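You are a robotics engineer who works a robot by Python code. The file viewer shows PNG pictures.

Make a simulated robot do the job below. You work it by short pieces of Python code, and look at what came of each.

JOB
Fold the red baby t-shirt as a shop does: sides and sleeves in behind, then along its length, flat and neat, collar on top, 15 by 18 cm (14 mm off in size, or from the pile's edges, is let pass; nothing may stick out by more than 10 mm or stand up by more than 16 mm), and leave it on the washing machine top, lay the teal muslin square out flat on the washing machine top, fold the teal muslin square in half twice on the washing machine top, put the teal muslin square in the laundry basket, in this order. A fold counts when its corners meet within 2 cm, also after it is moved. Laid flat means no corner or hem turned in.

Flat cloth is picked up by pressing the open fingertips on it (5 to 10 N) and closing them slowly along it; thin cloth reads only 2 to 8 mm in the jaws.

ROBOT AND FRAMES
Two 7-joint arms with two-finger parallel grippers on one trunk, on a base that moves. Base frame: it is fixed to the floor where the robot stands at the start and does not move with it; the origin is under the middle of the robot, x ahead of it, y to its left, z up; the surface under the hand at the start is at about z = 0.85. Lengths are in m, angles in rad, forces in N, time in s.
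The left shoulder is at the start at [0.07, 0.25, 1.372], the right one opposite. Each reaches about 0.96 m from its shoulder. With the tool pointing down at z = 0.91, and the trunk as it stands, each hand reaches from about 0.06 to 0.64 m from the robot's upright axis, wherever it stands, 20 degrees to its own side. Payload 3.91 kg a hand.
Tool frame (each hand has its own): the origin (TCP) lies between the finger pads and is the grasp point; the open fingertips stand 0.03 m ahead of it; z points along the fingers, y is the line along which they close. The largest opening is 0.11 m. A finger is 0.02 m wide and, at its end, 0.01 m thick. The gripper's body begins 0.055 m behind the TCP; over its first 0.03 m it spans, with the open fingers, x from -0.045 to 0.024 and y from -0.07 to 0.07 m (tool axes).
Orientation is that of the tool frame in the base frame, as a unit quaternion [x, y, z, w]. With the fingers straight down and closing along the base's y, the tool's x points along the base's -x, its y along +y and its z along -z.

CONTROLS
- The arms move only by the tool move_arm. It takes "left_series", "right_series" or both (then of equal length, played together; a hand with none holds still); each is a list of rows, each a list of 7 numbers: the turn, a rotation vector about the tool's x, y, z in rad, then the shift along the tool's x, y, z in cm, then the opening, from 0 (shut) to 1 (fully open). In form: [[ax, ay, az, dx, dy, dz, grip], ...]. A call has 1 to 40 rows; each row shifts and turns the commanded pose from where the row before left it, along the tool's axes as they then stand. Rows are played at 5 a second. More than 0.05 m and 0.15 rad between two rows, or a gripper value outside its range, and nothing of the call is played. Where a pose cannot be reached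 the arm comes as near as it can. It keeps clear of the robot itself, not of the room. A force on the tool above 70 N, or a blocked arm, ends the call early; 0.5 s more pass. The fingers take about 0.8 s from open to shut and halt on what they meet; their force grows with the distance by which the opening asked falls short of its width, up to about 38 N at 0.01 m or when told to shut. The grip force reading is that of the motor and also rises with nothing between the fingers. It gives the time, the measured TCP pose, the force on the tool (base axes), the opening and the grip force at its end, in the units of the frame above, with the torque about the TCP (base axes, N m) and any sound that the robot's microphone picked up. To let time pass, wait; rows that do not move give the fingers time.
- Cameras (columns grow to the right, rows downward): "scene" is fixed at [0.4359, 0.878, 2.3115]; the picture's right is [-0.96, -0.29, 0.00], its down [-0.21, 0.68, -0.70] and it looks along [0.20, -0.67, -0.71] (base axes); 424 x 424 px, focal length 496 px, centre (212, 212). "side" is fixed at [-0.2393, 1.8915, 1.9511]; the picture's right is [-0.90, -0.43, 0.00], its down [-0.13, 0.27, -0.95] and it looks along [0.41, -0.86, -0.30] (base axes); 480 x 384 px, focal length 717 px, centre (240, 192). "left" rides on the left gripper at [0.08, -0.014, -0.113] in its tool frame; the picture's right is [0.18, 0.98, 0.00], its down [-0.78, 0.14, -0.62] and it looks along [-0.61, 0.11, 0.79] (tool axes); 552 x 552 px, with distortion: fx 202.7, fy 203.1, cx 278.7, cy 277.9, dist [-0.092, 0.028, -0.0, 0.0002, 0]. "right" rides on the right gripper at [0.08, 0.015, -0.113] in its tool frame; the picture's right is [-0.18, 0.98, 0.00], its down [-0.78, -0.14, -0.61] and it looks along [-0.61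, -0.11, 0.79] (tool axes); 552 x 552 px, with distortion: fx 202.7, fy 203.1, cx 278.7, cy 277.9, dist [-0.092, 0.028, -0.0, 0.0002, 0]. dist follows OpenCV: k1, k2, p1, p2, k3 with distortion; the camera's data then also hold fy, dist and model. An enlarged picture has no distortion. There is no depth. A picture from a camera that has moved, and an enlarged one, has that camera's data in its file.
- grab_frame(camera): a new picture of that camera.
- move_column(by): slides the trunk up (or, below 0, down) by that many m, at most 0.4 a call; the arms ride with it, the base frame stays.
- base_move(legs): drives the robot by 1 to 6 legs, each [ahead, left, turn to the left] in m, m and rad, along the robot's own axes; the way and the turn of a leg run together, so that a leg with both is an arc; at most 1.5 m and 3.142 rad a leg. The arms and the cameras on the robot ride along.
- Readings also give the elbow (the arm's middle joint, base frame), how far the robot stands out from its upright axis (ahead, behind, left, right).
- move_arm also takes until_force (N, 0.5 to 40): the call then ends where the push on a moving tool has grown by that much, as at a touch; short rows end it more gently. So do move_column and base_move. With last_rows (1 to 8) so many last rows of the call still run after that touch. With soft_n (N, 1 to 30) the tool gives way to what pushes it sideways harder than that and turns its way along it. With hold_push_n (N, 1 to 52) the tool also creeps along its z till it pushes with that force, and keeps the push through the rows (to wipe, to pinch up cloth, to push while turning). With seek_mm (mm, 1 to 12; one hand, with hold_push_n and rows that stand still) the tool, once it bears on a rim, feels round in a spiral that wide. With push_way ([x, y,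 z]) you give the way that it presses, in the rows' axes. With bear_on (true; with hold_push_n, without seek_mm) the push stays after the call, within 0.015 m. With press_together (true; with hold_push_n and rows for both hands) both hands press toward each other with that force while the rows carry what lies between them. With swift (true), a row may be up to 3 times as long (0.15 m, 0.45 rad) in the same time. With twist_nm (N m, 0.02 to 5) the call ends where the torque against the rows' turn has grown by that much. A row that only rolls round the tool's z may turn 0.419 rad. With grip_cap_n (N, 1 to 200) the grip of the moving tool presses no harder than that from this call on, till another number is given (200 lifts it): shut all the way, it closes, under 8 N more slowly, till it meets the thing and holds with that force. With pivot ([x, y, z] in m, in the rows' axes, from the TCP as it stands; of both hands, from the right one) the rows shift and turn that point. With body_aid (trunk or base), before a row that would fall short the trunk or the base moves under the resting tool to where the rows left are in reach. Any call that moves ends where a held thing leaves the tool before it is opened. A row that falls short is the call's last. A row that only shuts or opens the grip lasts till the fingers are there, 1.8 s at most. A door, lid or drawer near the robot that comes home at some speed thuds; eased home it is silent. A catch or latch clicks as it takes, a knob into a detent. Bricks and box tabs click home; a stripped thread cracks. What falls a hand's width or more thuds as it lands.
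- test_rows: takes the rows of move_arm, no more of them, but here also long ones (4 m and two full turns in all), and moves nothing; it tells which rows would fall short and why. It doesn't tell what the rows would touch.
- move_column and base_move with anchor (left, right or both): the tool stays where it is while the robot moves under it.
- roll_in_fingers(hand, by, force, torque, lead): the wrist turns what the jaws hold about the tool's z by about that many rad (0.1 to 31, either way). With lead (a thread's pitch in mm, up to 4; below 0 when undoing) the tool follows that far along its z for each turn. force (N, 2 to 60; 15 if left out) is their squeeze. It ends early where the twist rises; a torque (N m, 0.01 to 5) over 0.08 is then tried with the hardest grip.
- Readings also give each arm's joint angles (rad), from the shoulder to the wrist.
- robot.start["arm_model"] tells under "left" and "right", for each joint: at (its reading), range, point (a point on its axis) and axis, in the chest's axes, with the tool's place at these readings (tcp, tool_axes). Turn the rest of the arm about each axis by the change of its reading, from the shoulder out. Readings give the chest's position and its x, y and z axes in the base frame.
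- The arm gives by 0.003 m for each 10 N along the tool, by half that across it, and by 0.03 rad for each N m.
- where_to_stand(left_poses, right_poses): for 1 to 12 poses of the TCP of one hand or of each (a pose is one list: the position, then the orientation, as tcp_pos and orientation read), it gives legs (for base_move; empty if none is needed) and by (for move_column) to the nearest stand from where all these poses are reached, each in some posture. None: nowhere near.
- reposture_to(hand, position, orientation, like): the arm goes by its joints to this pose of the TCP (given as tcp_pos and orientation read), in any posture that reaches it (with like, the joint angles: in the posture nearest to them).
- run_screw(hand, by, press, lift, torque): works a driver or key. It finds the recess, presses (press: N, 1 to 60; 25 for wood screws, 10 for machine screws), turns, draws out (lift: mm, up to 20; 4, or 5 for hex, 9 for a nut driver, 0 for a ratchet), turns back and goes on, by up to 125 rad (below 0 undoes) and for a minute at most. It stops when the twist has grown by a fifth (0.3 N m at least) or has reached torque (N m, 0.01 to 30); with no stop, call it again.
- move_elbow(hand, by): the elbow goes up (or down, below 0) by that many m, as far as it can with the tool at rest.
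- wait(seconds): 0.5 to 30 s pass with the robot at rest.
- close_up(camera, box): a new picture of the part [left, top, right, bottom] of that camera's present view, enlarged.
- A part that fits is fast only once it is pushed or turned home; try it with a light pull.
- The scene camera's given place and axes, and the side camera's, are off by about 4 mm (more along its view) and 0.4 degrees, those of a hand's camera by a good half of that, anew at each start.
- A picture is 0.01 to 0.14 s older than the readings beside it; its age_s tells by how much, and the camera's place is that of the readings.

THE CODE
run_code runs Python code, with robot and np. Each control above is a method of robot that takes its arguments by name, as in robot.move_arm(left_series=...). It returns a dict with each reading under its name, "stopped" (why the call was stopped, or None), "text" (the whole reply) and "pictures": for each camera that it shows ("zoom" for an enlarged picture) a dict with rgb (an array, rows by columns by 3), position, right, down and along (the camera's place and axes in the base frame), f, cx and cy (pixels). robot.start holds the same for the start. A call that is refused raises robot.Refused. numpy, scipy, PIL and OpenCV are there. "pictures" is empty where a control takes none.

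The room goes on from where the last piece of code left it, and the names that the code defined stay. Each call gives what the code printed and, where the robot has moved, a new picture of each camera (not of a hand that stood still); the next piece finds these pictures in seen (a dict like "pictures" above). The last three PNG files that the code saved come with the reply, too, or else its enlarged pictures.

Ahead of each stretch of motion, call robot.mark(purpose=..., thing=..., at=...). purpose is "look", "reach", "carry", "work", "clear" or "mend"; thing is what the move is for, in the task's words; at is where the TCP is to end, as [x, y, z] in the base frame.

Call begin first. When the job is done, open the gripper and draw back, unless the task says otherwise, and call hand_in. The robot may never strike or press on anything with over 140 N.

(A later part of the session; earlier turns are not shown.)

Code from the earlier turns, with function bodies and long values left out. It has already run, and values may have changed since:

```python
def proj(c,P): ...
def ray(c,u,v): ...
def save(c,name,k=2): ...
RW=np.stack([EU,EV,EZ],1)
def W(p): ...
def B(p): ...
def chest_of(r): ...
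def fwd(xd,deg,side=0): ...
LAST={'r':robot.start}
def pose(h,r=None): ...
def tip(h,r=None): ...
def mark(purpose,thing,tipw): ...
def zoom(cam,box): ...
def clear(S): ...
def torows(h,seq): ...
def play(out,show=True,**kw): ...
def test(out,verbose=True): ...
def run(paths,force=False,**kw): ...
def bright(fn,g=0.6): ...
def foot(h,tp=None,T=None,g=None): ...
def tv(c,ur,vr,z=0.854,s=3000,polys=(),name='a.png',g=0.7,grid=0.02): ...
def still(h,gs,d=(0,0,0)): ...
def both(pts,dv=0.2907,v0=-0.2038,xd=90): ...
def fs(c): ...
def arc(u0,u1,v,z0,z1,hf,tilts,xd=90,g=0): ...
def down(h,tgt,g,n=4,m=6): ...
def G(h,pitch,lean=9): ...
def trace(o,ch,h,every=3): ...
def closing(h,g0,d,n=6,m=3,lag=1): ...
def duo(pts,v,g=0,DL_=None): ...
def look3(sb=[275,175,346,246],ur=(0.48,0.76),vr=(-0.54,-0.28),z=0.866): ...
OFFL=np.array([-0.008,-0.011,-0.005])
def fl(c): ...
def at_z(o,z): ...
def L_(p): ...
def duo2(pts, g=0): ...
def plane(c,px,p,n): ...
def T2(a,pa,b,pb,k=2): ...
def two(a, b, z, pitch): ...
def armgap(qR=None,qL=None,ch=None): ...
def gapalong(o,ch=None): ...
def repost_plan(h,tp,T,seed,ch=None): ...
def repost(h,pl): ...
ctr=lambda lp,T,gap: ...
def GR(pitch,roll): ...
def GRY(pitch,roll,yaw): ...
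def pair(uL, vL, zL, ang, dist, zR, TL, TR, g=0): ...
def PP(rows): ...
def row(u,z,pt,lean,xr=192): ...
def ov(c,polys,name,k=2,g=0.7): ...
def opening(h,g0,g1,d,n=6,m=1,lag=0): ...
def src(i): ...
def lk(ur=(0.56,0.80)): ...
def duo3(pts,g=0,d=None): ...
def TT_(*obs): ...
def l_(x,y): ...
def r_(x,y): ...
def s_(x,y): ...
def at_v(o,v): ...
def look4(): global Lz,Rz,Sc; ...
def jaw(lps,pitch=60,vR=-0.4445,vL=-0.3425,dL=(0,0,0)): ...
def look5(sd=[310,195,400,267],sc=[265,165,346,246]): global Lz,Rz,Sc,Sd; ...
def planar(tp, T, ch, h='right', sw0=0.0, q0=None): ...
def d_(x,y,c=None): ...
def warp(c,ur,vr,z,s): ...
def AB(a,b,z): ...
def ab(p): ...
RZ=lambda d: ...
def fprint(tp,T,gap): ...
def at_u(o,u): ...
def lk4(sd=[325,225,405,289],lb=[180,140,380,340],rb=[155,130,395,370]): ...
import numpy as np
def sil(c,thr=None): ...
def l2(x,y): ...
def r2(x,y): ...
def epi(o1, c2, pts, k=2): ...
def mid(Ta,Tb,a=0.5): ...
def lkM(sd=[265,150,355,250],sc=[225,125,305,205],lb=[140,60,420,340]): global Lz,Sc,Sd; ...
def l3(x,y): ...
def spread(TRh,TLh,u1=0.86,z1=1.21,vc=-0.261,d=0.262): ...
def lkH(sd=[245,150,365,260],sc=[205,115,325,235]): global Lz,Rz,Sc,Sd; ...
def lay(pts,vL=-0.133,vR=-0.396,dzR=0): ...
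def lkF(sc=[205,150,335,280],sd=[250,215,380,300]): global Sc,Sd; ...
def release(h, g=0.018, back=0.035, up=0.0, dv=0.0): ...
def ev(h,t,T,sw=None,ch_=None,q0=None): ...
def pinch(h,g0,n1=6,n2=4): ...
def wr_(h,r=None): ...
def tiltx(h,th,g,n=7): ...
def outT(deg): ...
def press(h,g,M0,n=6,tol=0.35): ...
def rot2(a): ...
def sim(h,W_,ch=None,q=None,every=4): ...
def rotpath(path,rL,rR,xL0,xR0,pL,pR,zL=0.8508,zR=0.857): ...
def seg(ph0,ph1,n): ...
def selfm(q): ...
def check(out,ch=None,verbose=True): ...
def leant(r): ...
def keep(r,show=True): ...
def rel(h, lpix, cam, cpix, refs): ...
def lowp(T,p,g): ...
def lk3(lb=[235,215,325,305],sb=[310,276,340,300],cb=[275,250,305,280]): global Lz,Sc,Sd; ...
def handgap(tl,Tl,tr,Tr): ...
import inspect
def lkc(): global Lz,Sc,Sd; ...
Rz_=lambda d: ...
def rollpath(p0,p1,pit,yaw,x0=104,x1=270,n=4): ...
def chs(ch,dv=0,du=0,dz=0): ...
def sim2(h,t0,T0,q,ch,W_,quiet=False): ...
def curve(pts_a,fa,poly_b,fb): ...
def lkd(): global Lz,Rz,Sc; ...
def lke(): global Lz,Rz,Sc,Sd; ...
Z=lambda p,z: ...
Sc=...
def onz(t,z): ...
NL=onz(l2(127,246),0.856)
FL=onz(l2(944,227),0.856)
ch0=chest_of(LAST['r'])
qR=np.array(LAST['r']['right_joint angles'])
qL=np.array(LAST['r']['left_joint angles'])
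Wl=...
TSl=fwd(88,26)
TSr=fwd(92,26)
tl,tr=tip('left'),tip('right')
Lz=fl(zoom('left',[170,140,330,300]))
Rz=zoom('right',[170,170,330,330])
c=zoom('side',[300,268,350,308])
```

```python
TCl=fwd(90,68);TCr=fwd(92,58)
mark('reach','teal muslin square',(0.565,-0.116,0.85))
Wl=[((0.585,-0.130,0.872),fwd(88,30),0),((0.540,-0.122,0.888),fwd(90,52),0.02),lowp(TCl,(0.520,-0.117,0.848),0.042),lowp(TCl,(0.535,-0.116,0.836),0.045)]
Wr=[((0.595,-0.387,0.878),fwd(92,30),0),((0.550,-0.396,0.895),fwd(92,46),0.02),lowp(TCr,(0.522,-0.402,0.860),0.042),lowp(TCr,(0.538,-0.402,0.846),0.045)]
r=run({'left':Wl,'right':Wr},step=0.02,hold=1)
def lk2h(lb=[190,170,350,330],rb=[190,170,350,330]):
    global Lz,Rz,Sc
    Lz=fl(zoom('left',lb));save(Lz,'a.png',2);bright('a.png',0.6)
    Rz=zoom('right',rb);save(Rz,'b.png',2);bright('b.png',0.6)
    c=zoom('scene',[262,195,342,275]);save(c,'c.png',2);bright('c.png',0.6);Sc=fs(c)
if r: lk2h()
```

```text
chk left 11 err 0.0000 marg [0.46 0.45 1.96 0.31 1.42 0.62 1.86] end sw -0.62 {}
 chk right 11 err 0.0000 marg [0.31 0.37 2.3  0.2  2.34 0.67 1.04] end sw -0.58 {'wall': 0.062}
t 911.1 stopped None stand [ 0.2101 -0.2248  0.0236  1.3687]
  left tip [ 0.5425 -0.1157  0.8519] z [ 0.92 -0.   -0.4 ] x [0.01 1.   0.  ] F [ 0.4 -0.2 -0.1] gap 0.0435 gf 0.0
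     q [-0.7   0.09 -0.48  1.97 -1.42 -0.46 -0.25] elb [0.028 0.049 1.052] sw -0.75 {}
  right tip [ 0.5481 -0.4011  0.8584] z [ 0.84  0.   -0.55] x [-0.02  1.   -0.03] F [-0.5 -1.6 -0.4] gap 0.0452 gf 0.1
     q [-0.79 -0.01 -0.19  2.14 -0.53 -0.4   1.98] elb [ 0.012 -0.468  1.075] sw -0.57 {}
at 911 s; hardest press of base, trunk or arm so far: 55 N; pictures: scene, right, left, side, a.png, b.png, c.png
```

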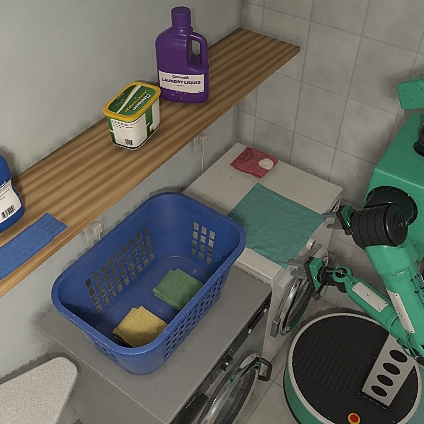

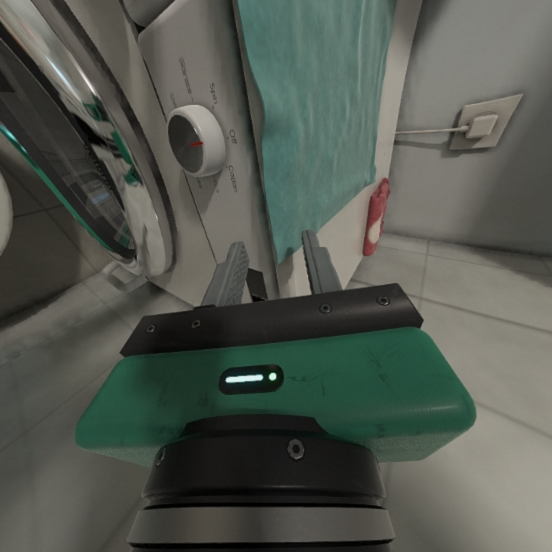

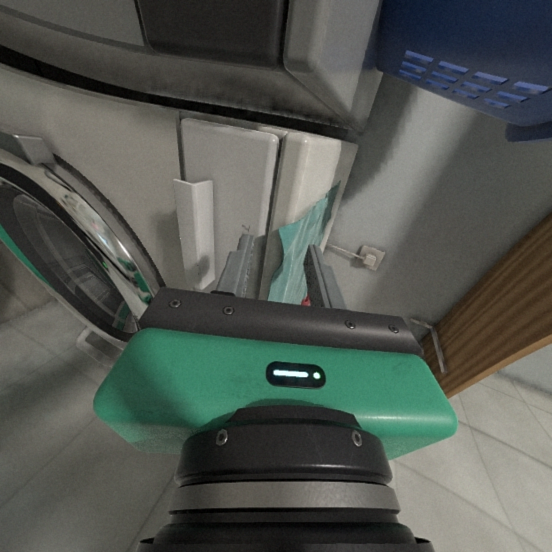

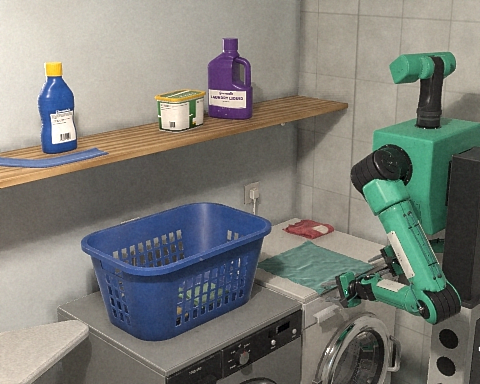

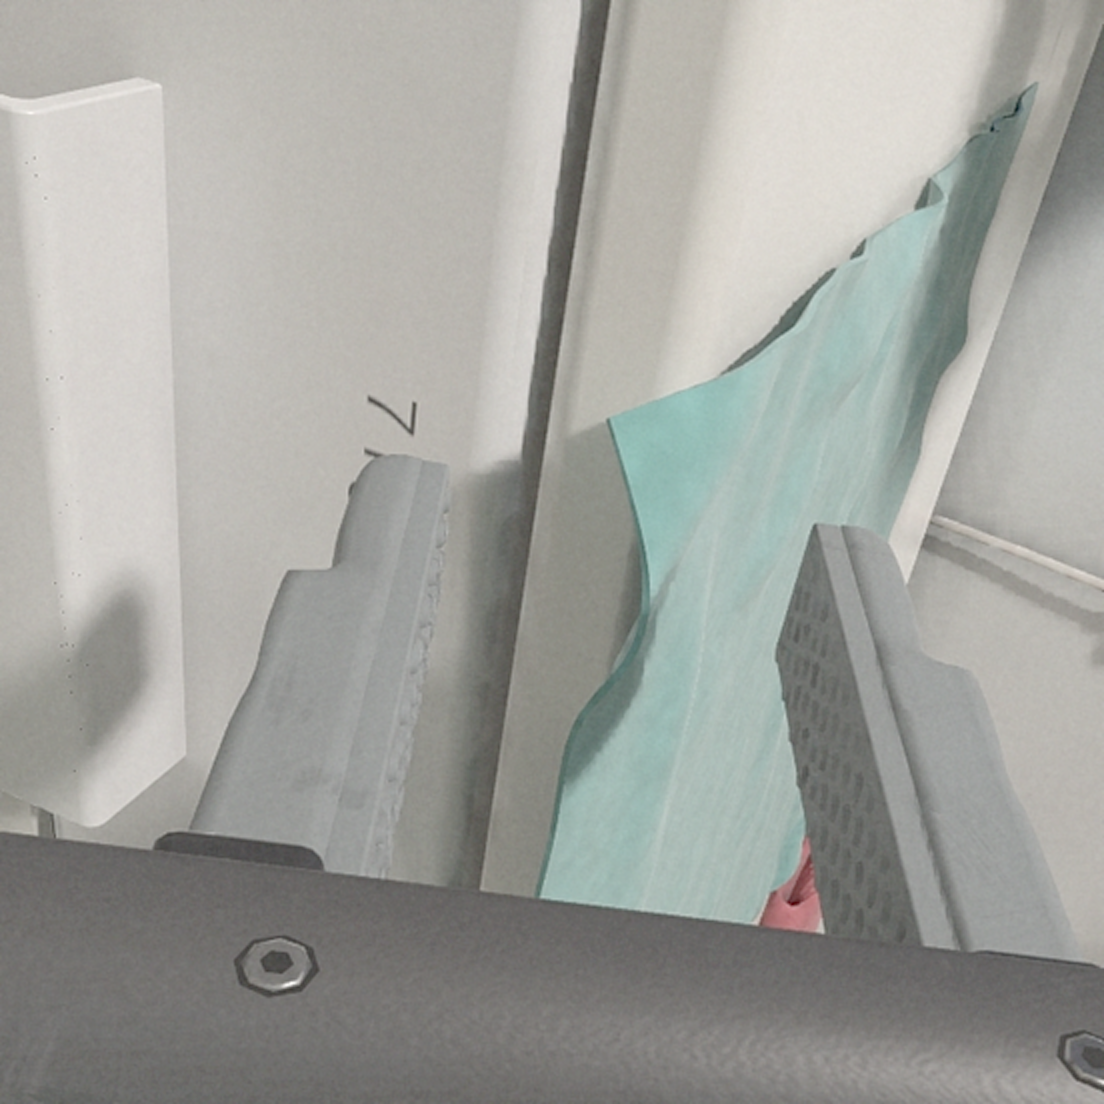

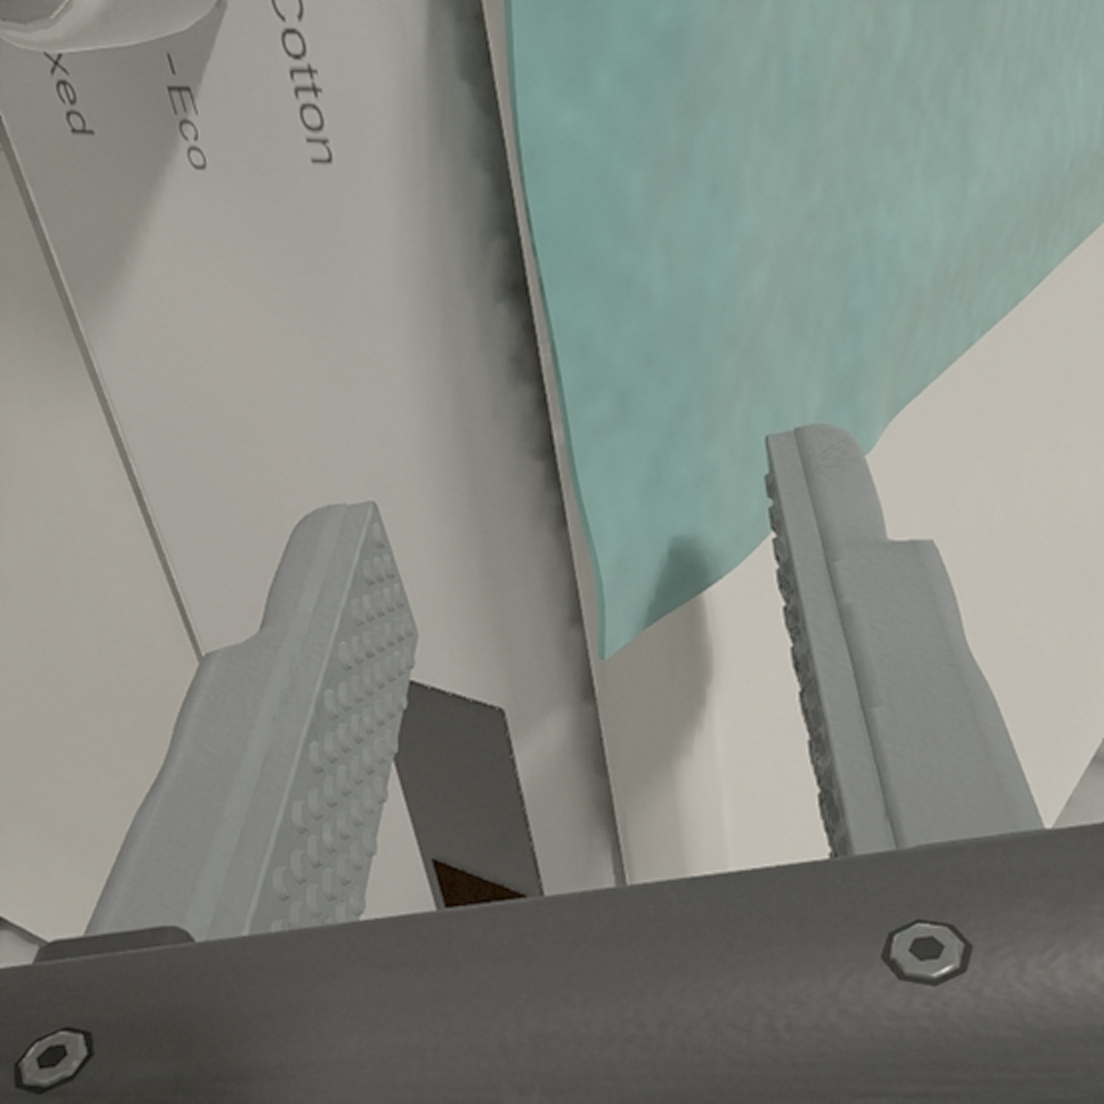

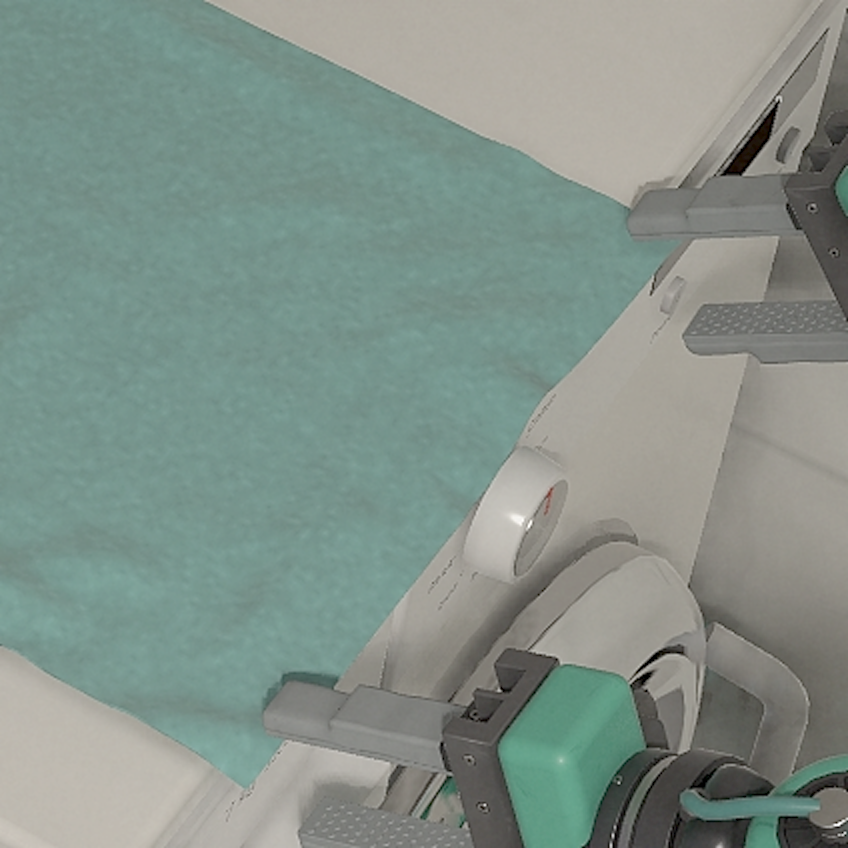

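```python
print('NL',L_(TT_(l2(609,418),s_(246,790))[0]),TT_(l2(609,418),s_(246,790))[1])
T=pose('left')[1];print(T.round(2))
g=LAST['r']['left_finger_gap']
print(rel('left',(609,418),Sc,(246,790),[((0.01,g/2,0),(266,735)),((0.01,-g/2,0),(301,832))]))
for z in (0.857,0.853,0.849): print(z,onz(r2(606,659),z).round(4))
for h,c in (('left',Lz),('right',Rz)):
    t=tip(h);T=pose(h)[1];g=LAST['r'][h+'_finger_gap'];off=(-OFFL if h=='left' else 0*OFFL)
    print(h,[(np.array(proj(c,B(t+off+T@np.array((x,y,0))))).ravel()[:2]*2+0.5).round() for x in (0.01,-0.01) for y in (g/2,-g/2)])
    print(h,'scene',[(np.array(proj(Sc,B(t+off+T@np.array((x,y,0))))).ravel()[:2]*2+0.5).round() for x in (0.01,-0.01) for y in (g/2,-g/2)])
```

```text
NL [ 0.5436 -0.0975  0.8476] [2.2 2.2]
[[ 0.01  0.4   0.92]
 [ 1.   -0.01 -0.  ]
 [ 0.    0.92 -0.4 ]]
(array([ 0.5542, -0.1031,  0.8442]), array([12.6, -2.5, 13.7]), array([1.4, 1.4]))
0.857 [ 0.5454 -0.4154  0.857 ]
0.853 [ 0.5504 -0.4197  0.853 ]
0.849 [ 0.5554 -0.4239  0.849 ]
left [array([803., 509.]), array([437., 449.]), array([762., 647.]), array([421., 596.])]
left scene [array([250., 716.]), array([281., 810.]), array([279., 680.]), array([309., 774.])]
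right [array([790., 446.]), array([408., 509.]), array([806., 593.]), array([451., 648.])]
right scene [array([636., 218.]), array([681., 311.]), array([659., 186.]), array([704., 278.])]
at 911 s; hardest press of base, trunk or arm so far: 55 N; pictures: none, as the robot has not moved
```

```python
Wl=[lowp(TCl,(0.552,-0.113,0.829),0.047),lowp(TCl,(0.567,-0.112,0.827),0.047)]
Wr=[lowp(TCr,(0.555,-0.407,0.834),0.048),lowp(TCr,(0.570,-0.408,0.829),0.048)]
r=run({'left':Wl,'right':Wr},step=0.008,hold=1)
if r: lk2h()
```

```text
chk left 7 err 0.0000 marg [0.47 0.48 2.09 0.55 1.46 1.55 2.71] end sw -0.57 {'top': 0.067}
 chk right 7 err 0.0000 marg [0.38 0.4  2.38 0.38 2.34 1.58 1.01] end sw -0.34 {'top': 0.06}
t 912.6 stopped None stand [ 0.2101 -0.2248  0.0236  1.3689]
  left tip [ 0.5746 -0.112   0.8487] z [ 0.93  0.   -0.37] x [-0.  1.  0.] F [-1.4 -1.   1.3] gap 0.0464 gf 0.1
     q [-0.63  0.07 -0.46  1.93 -1.38 -0.45 -0.26] elb [0.052 0.044 1.035] sw -0.59 {'top': 0.071}
  right tip [ 0.5815 -0.4069  0.85  ] z [ 0.85 -0.   -0.53] x [-0.02  1.   -0.03] F [-2.4 -2.   0.9] gap 0.0481 gf 0.0
     q [-0.7   0.   -0.18  2.09 -0.52 -0.42  2.  ] elb [ 0.041 -0.475  1.051] sw -0.37 {'wall': 0.076, 'top': 0.064}
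at 913 s; hardest press of base, trunk or arm so far: 55 N; pictures: scene, right, left, side, a.png, b.png, c.png
```

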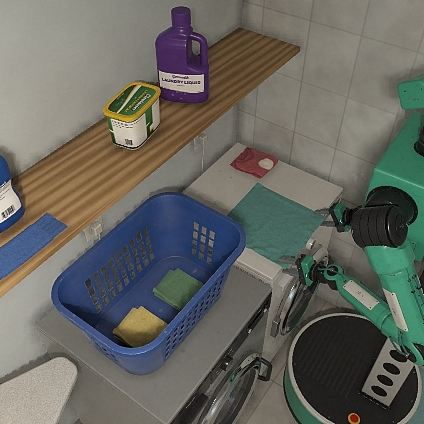

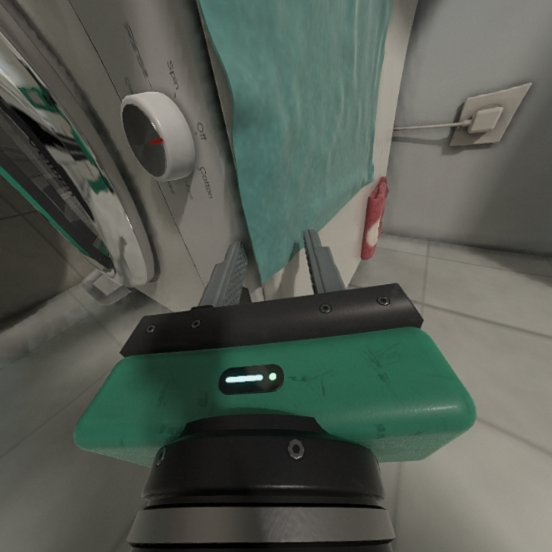

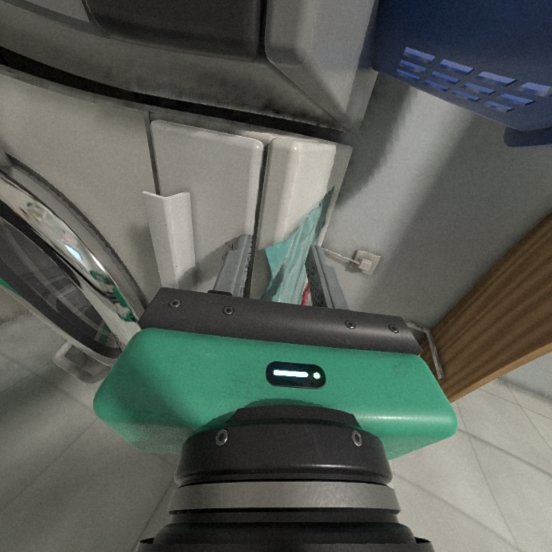

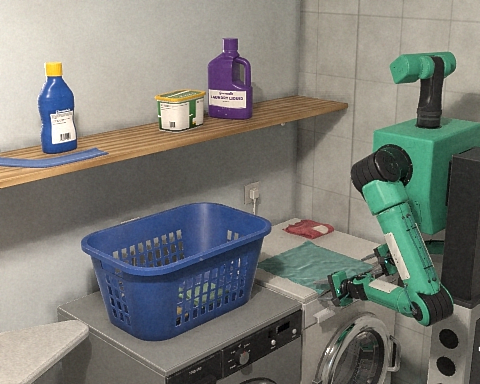

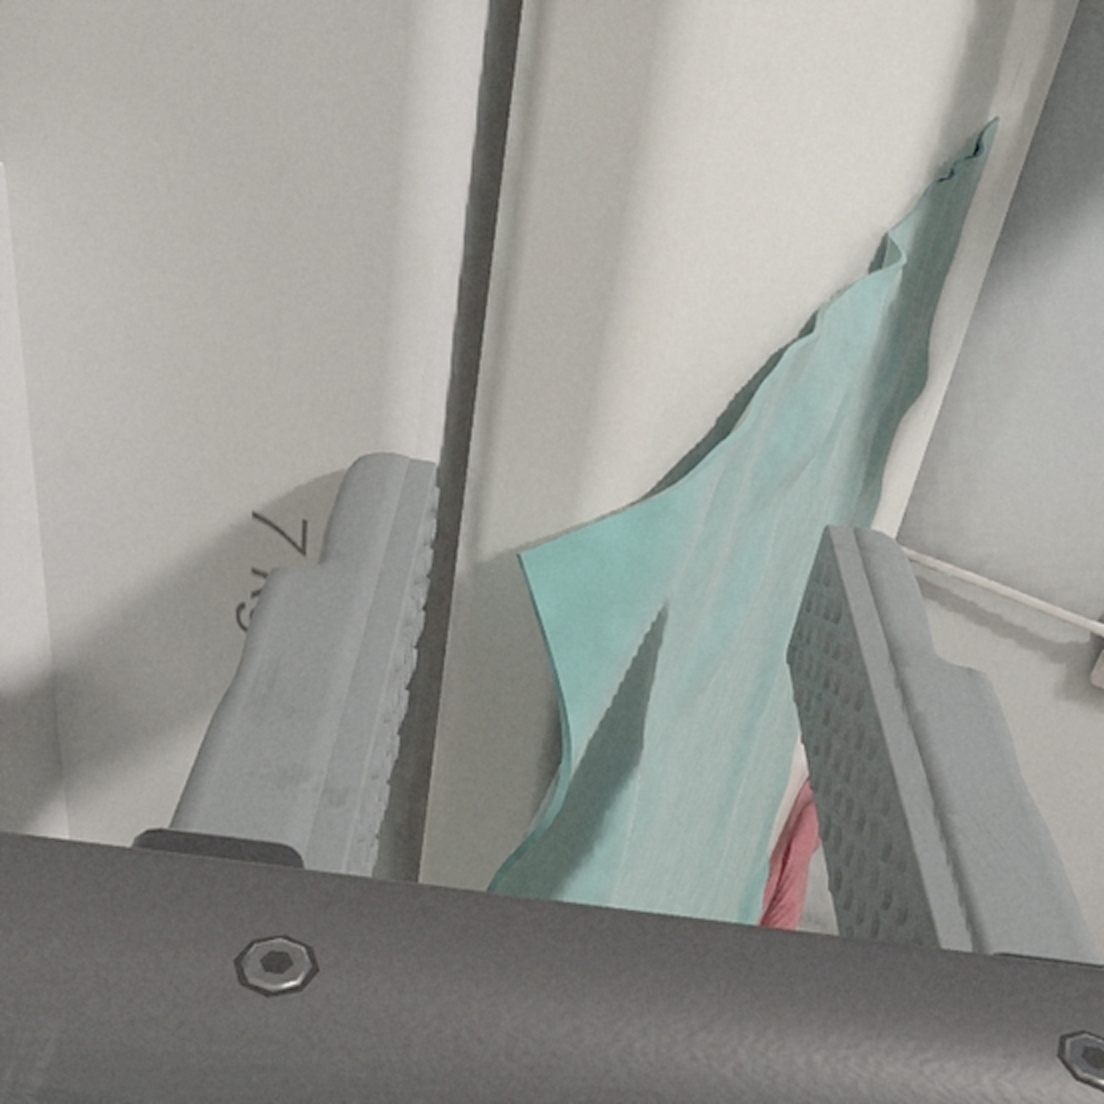

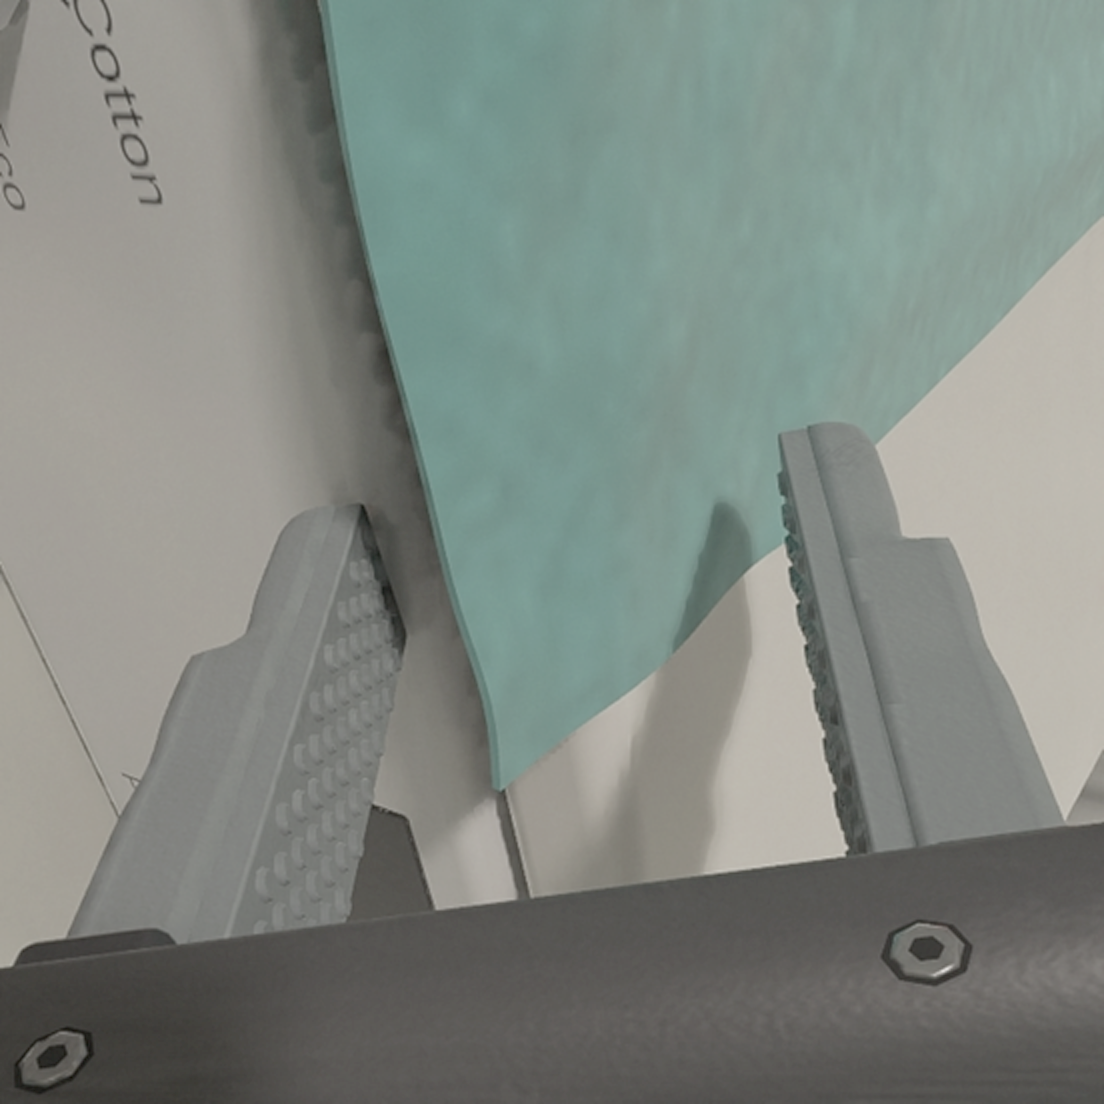

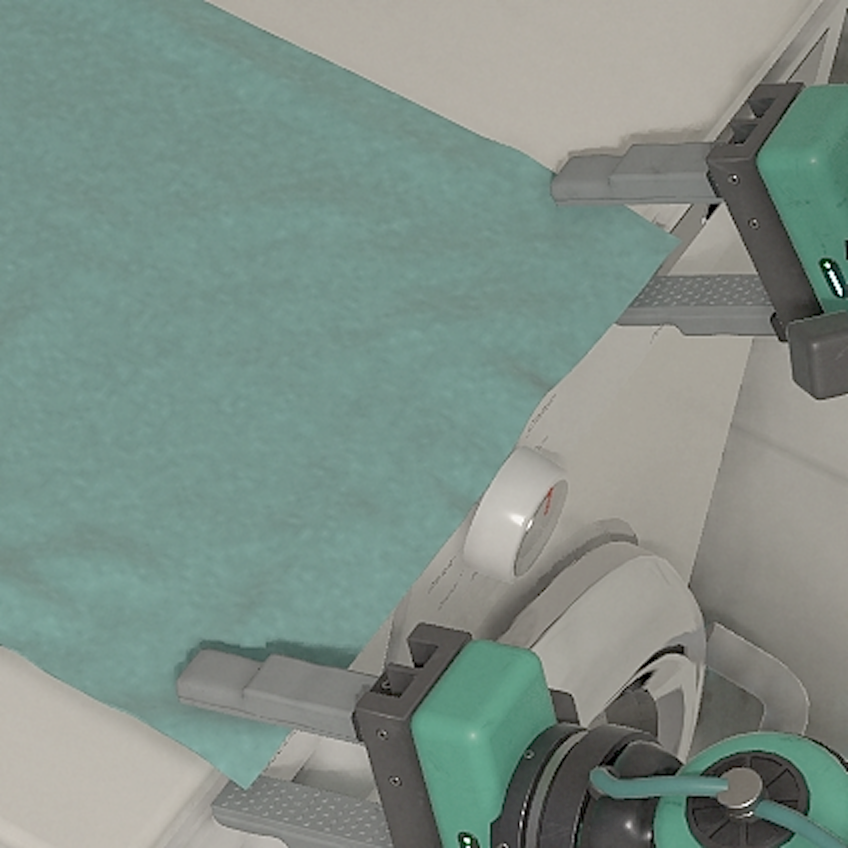

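```python
Wl=[lowp(TCl,(0.5645,-0.111,0.838),0.038),lowp(TCl,(0.5645,-0.110,0.852),0.018),lowp(TCl,(0.565,-0.110,0.859),0.004),(np.array((0.5655,-0.110,0.861)),TCl,0)]
Wr=[lowp(TCr,(0.567,-0.408,0.840),0.038),lowp(TCr,(0.567,-0.408,0.855),0.018),lowp(TCr,(0.569,-0.408,0.863),0.004),(np.array((0.570,-0.408,0.865)),TCr,0)]
r=run({'left':Wl,'right':Wr},step=0.007,hold=3)
if r: lk2h()
```

```text
chk left 7 err 0.0000 marg [0.5  0.48 2.1  0.54 1.51 1.55 2.68] end sw -0.61 {'top': 0.07}
 chk right 7 err 0.0000 marg [0.42 0.41 2.38 0.38 2.36 1.56 1.  ] end sw -0.38 {'wall': 0.07, 'top': 0.065}
t 914.1 stopped None stand [ 0.2102 -0.2248  0.0236  1.369 ]
  left tip [ 0.567  -0.1102  0.8607] z [ 0.93  0.   -0.37] x [-0.    1.   -0.01] F [-0.  -0.2 -0.7] gap 0.002 gf 38.0
     q [-0.65  0.08 -0.46  1.98 -1.36 -0.46 -0.3 ] elb [0.042 0.047 1.042] sw -0.62 {'top': 0.079}
  right tip [ 0.5718 -0.4078  0.8648] z [ 0.85 -0.   -0.53] x [-0.02  1.   -0.03] F [-0.5 -1.6 -0.7] gap 0.002 gf 38.0
     q [-0.74  0.01 -0.18  2.14 -0.51 -0.43  1.99] elb [ 0.03  -0.477  1.06 ] sw -0.41 {'wall': 0.074, 'top': 0.078}
at 914 s; hardest press of base, trunk or arm so far: 55 N; pictures: scene, right, left, side, a.png, b.png, c.png
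```

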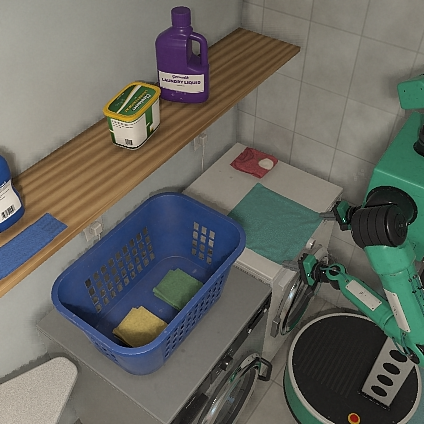

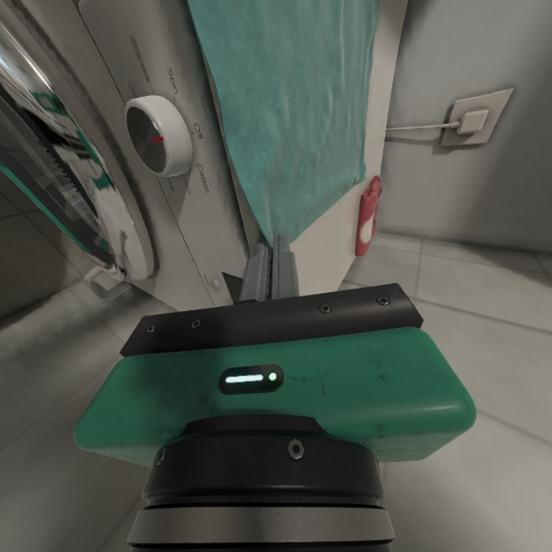

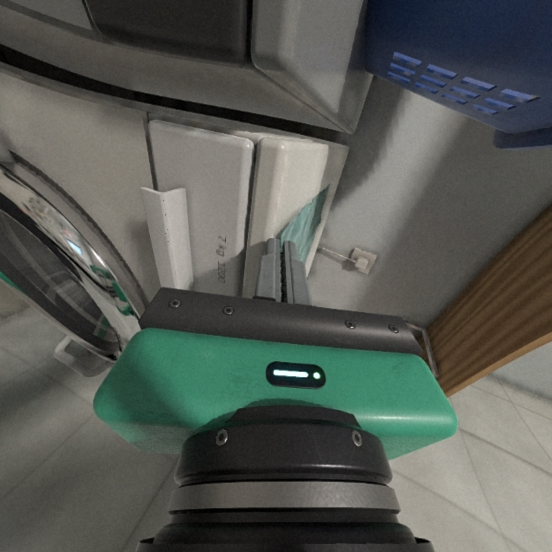

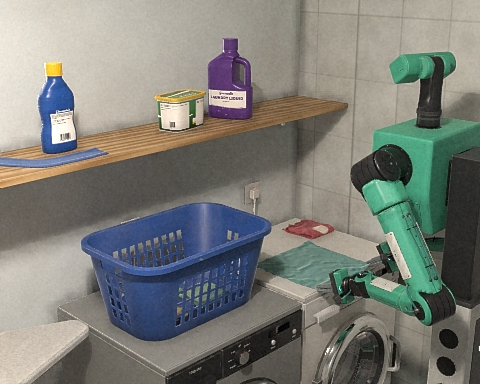

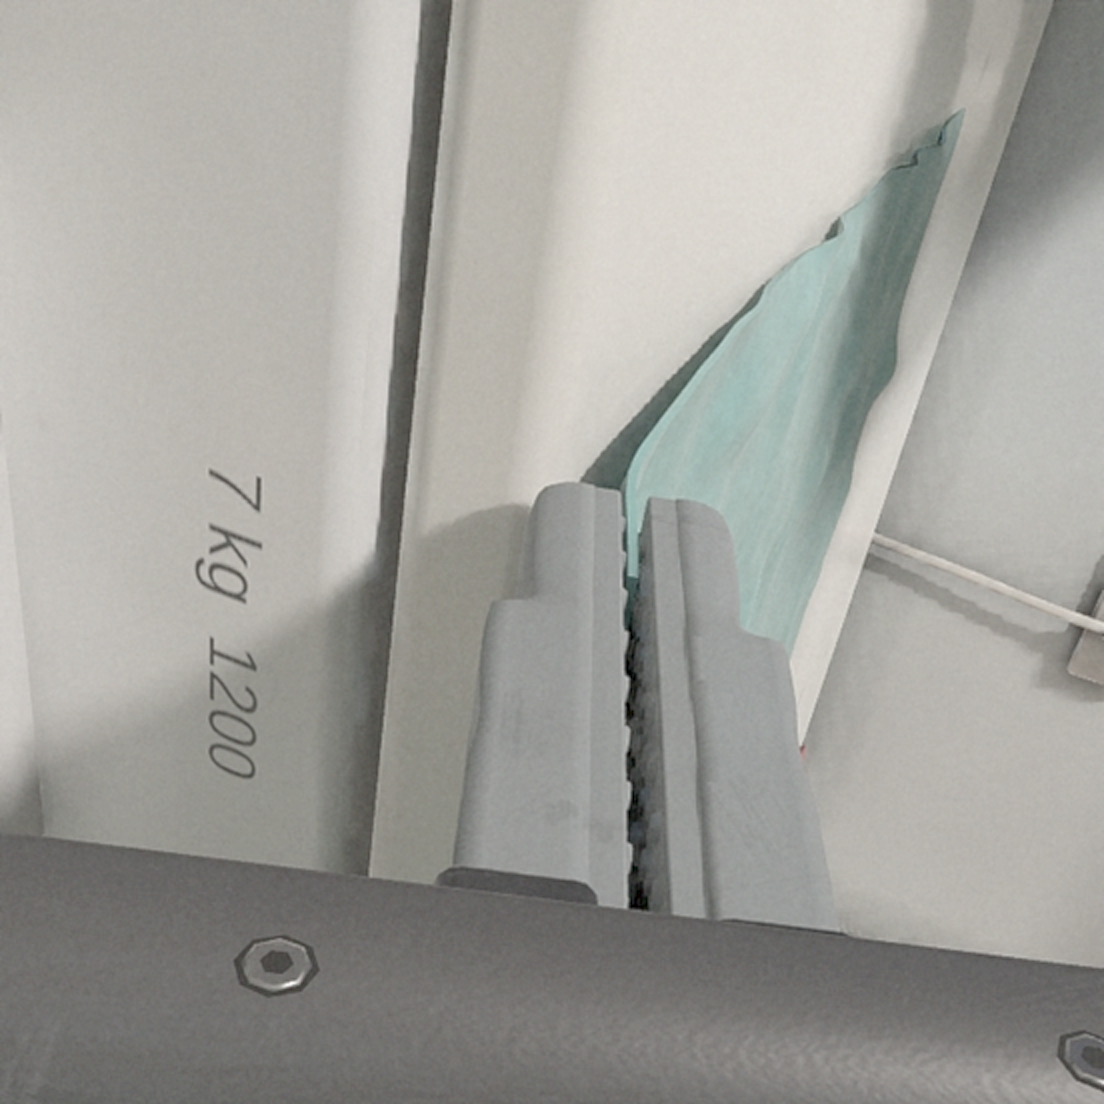

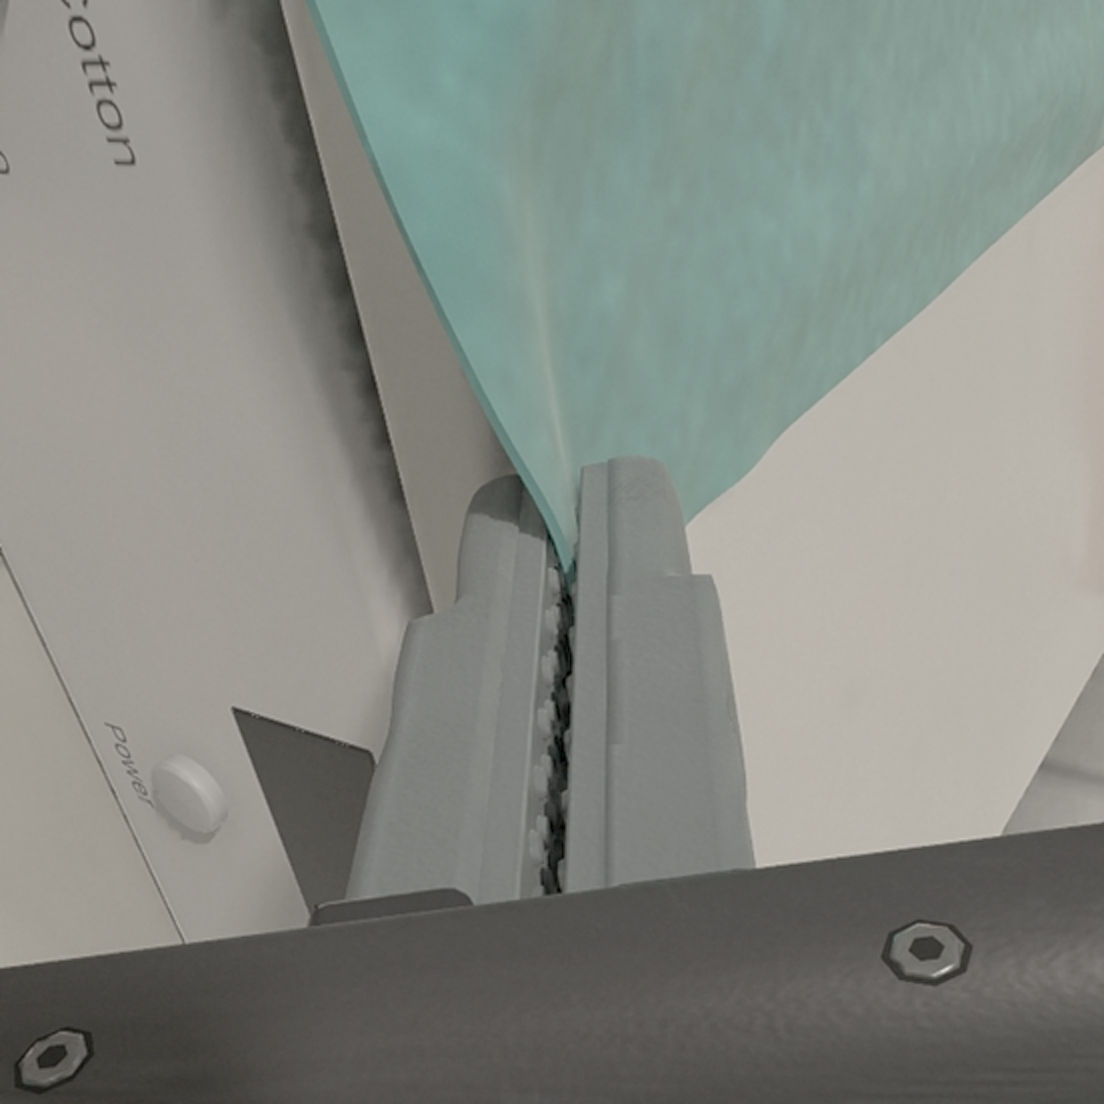

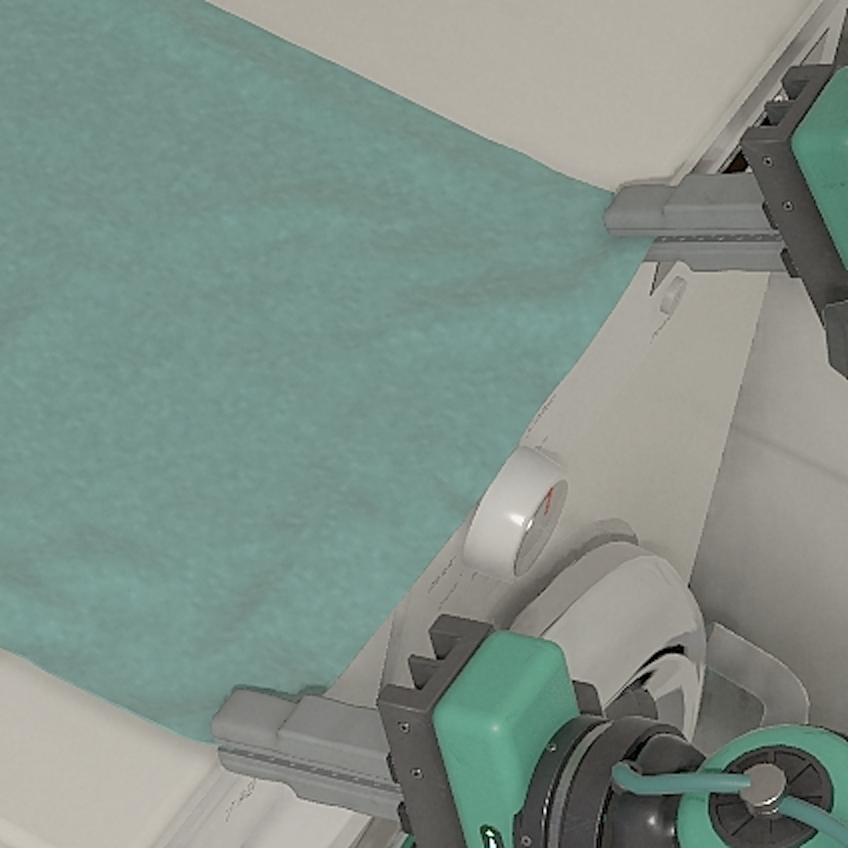

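```python
pts=[(0.615,0.918,45),(0.680,0.982,32),(0.720,0.998,27),(0.765,0.972,19),(0.835,0.905,3)]
Wl=[];Wr=[]
for u,z,p in pts:
    a=(u-0.57)/(0.87-0.57)
    Wl.append(((u-0.006,-0.110-0.005*a,z-0.003),fwd(90-5*a,p+(6 if u<0.65 else 0)),0));Wr.append(((u,-0.408-0.010*a,z),fwd(92+5*a,p),0))
ch0=chest_of(LAST['r']);qR=np.array(LAST['r']['right_joint angles']);qL=np.array(LAST['r']['left_joint angles'])
sim2('left',tip('left'),pose('left')[1],qL,ch0,Wl);sim2('right',tip('right'),pose('right')[1],qR,ch0,Wr)
mark('work','teal muslin square',(0.87,-0.418,0.87))
r=run({'left':Wl,'right':Wr},step=0.022,hold=2)
if r:
    Lz=fl(zoom('left',[140,120,420,400]));save(Lz,'a.png',2);bright('a.png',0.55)
    Rz=zoom('right',[140,100,420,380]);save(Rz,'b.png',2);bright('b.png',0.55)
    c=zoom('side',[250,215,380,319]);save(c,'c.png',2);bright('c.png',0.6);Sd=fs(c)
```

```text
l [ 0.609 -0.111  0.915] e0.0000 [-0.4   0.18 -0.59  2.2  -0.59 -1.03 -0.92] mg 0.31@3 sw -0.13 self 0.27 {}
l [ 0.674 -0.112  0.979] e0.0000 [-0.02  0.02 -0.49  2.21 -0.23 -1.67 -1.22] mg 0.27@3 sw 0.01 self 0.14 {}
l [ 0.714 -0.112  0.995] e0.0000 [ 0.13 -0.03 -0.43  2.11 -0.16 -1.81 -1.28] mg 0.20@5 sw 0.03 self 0.09 {'basket': 0.043}
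l [ 0.759 -0.113  0.969] e0.0000 [ 0.26 -0.06 -0.36  1.89 -0.08 -1.84 -1.31] mg 0.16@5 sw 0.04 self 0.06 {'basket': 0.029}
l [ 0.829 -0.114  0.902] e0.0000 [ 0.49 -0.11 -0.28  1.38  0.02 -1.83 -1.37] mg 0.16@5 sw 0.04 self 0.07 {'basket': 0.029}
r [ 0.615 -0.41   0.918] e0.0000 [-0.5   0.1  -0.24  2.3  -0.25 -1.04  1.83] mg 0.21@3 sw -0.06 self 0.17 {'wall': 0.042}
r [ 0.68  -0.412  0.982] e0.0000 [-0.1   0.05 -0.19  2.3  -0.09 -1.65  1.7 ] mg 0.19@3 sw 0.04 self 0.17 {'wall': 0.044}
r [ 0.72  -0.413  0.998] e0.0000 [ 0.07  0.03 -0.17  2.2  -0.05 -1.8   1.67] mg 0.20@5 sw 0.05 self 0.15 {}
r [ 0.765 -0.414  0.972] e0.0000 [ 0.21  0.02 -0.14  1.98 -0.   -1.86  1.64] mg 0.15@5 sw 0.06 self 0.14 {}
r [ 0.835 -0.417  0.905] e0.0000 [ 0.45  0.01 -0.11  1.47  0.05 -1.87  1.6 ] mg 0.13@5 sw 0.06 self 0.14 {}
 chk left 22 err 0.0000 marg [0.54 0.28 1.98 0.26 1.7  0.15 1.63] end sw 0.03 {'basket': 0.028}
 chk right 22 err 0.0000 marg [0.45 0.41 2.33 0.18 2.4  0.13 1.03] end sw 0.06 {'wall': 0.041}
  chest margin left 0.06 (start 0.20)
t 919.5 stopped None stand [ 0.2101 -0.2248  0.0236  1.3686]
  left tip [ 0.8283 -0.1144  0.9022] z [ 0.05  0.   -1.  ] x [0.07 1.   0.01] F [ 0.   0.  -0.2] gap 0.0017 gf 38.3
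     q [ 0.46 -0.14 -0.24  1.42 -0.04 -1.84 -1.41] elb [ 0.467 -0.028  1.024] sw -0.02 {'basket': 0.038}
  right tip [ 0.8353 -0.4177  0.9053] z [ 0.06  0.   -1.  ] x [-0.11  0.99 -0.  ] F [-0.8  0.9 -0.2] gap 0.002 gf 38.0
     q [ 0.44  0.02 -0.13  1.51  0.07 -1.88  1.61] elb [ 0.47  -0.472  1.015] sw 0.08 {'wall': 0.079}
at 920 s; hardest press of base, trunk or arm so far: 55 N; pictures: scene, right, left, side, a.png, b.png, c.png
```

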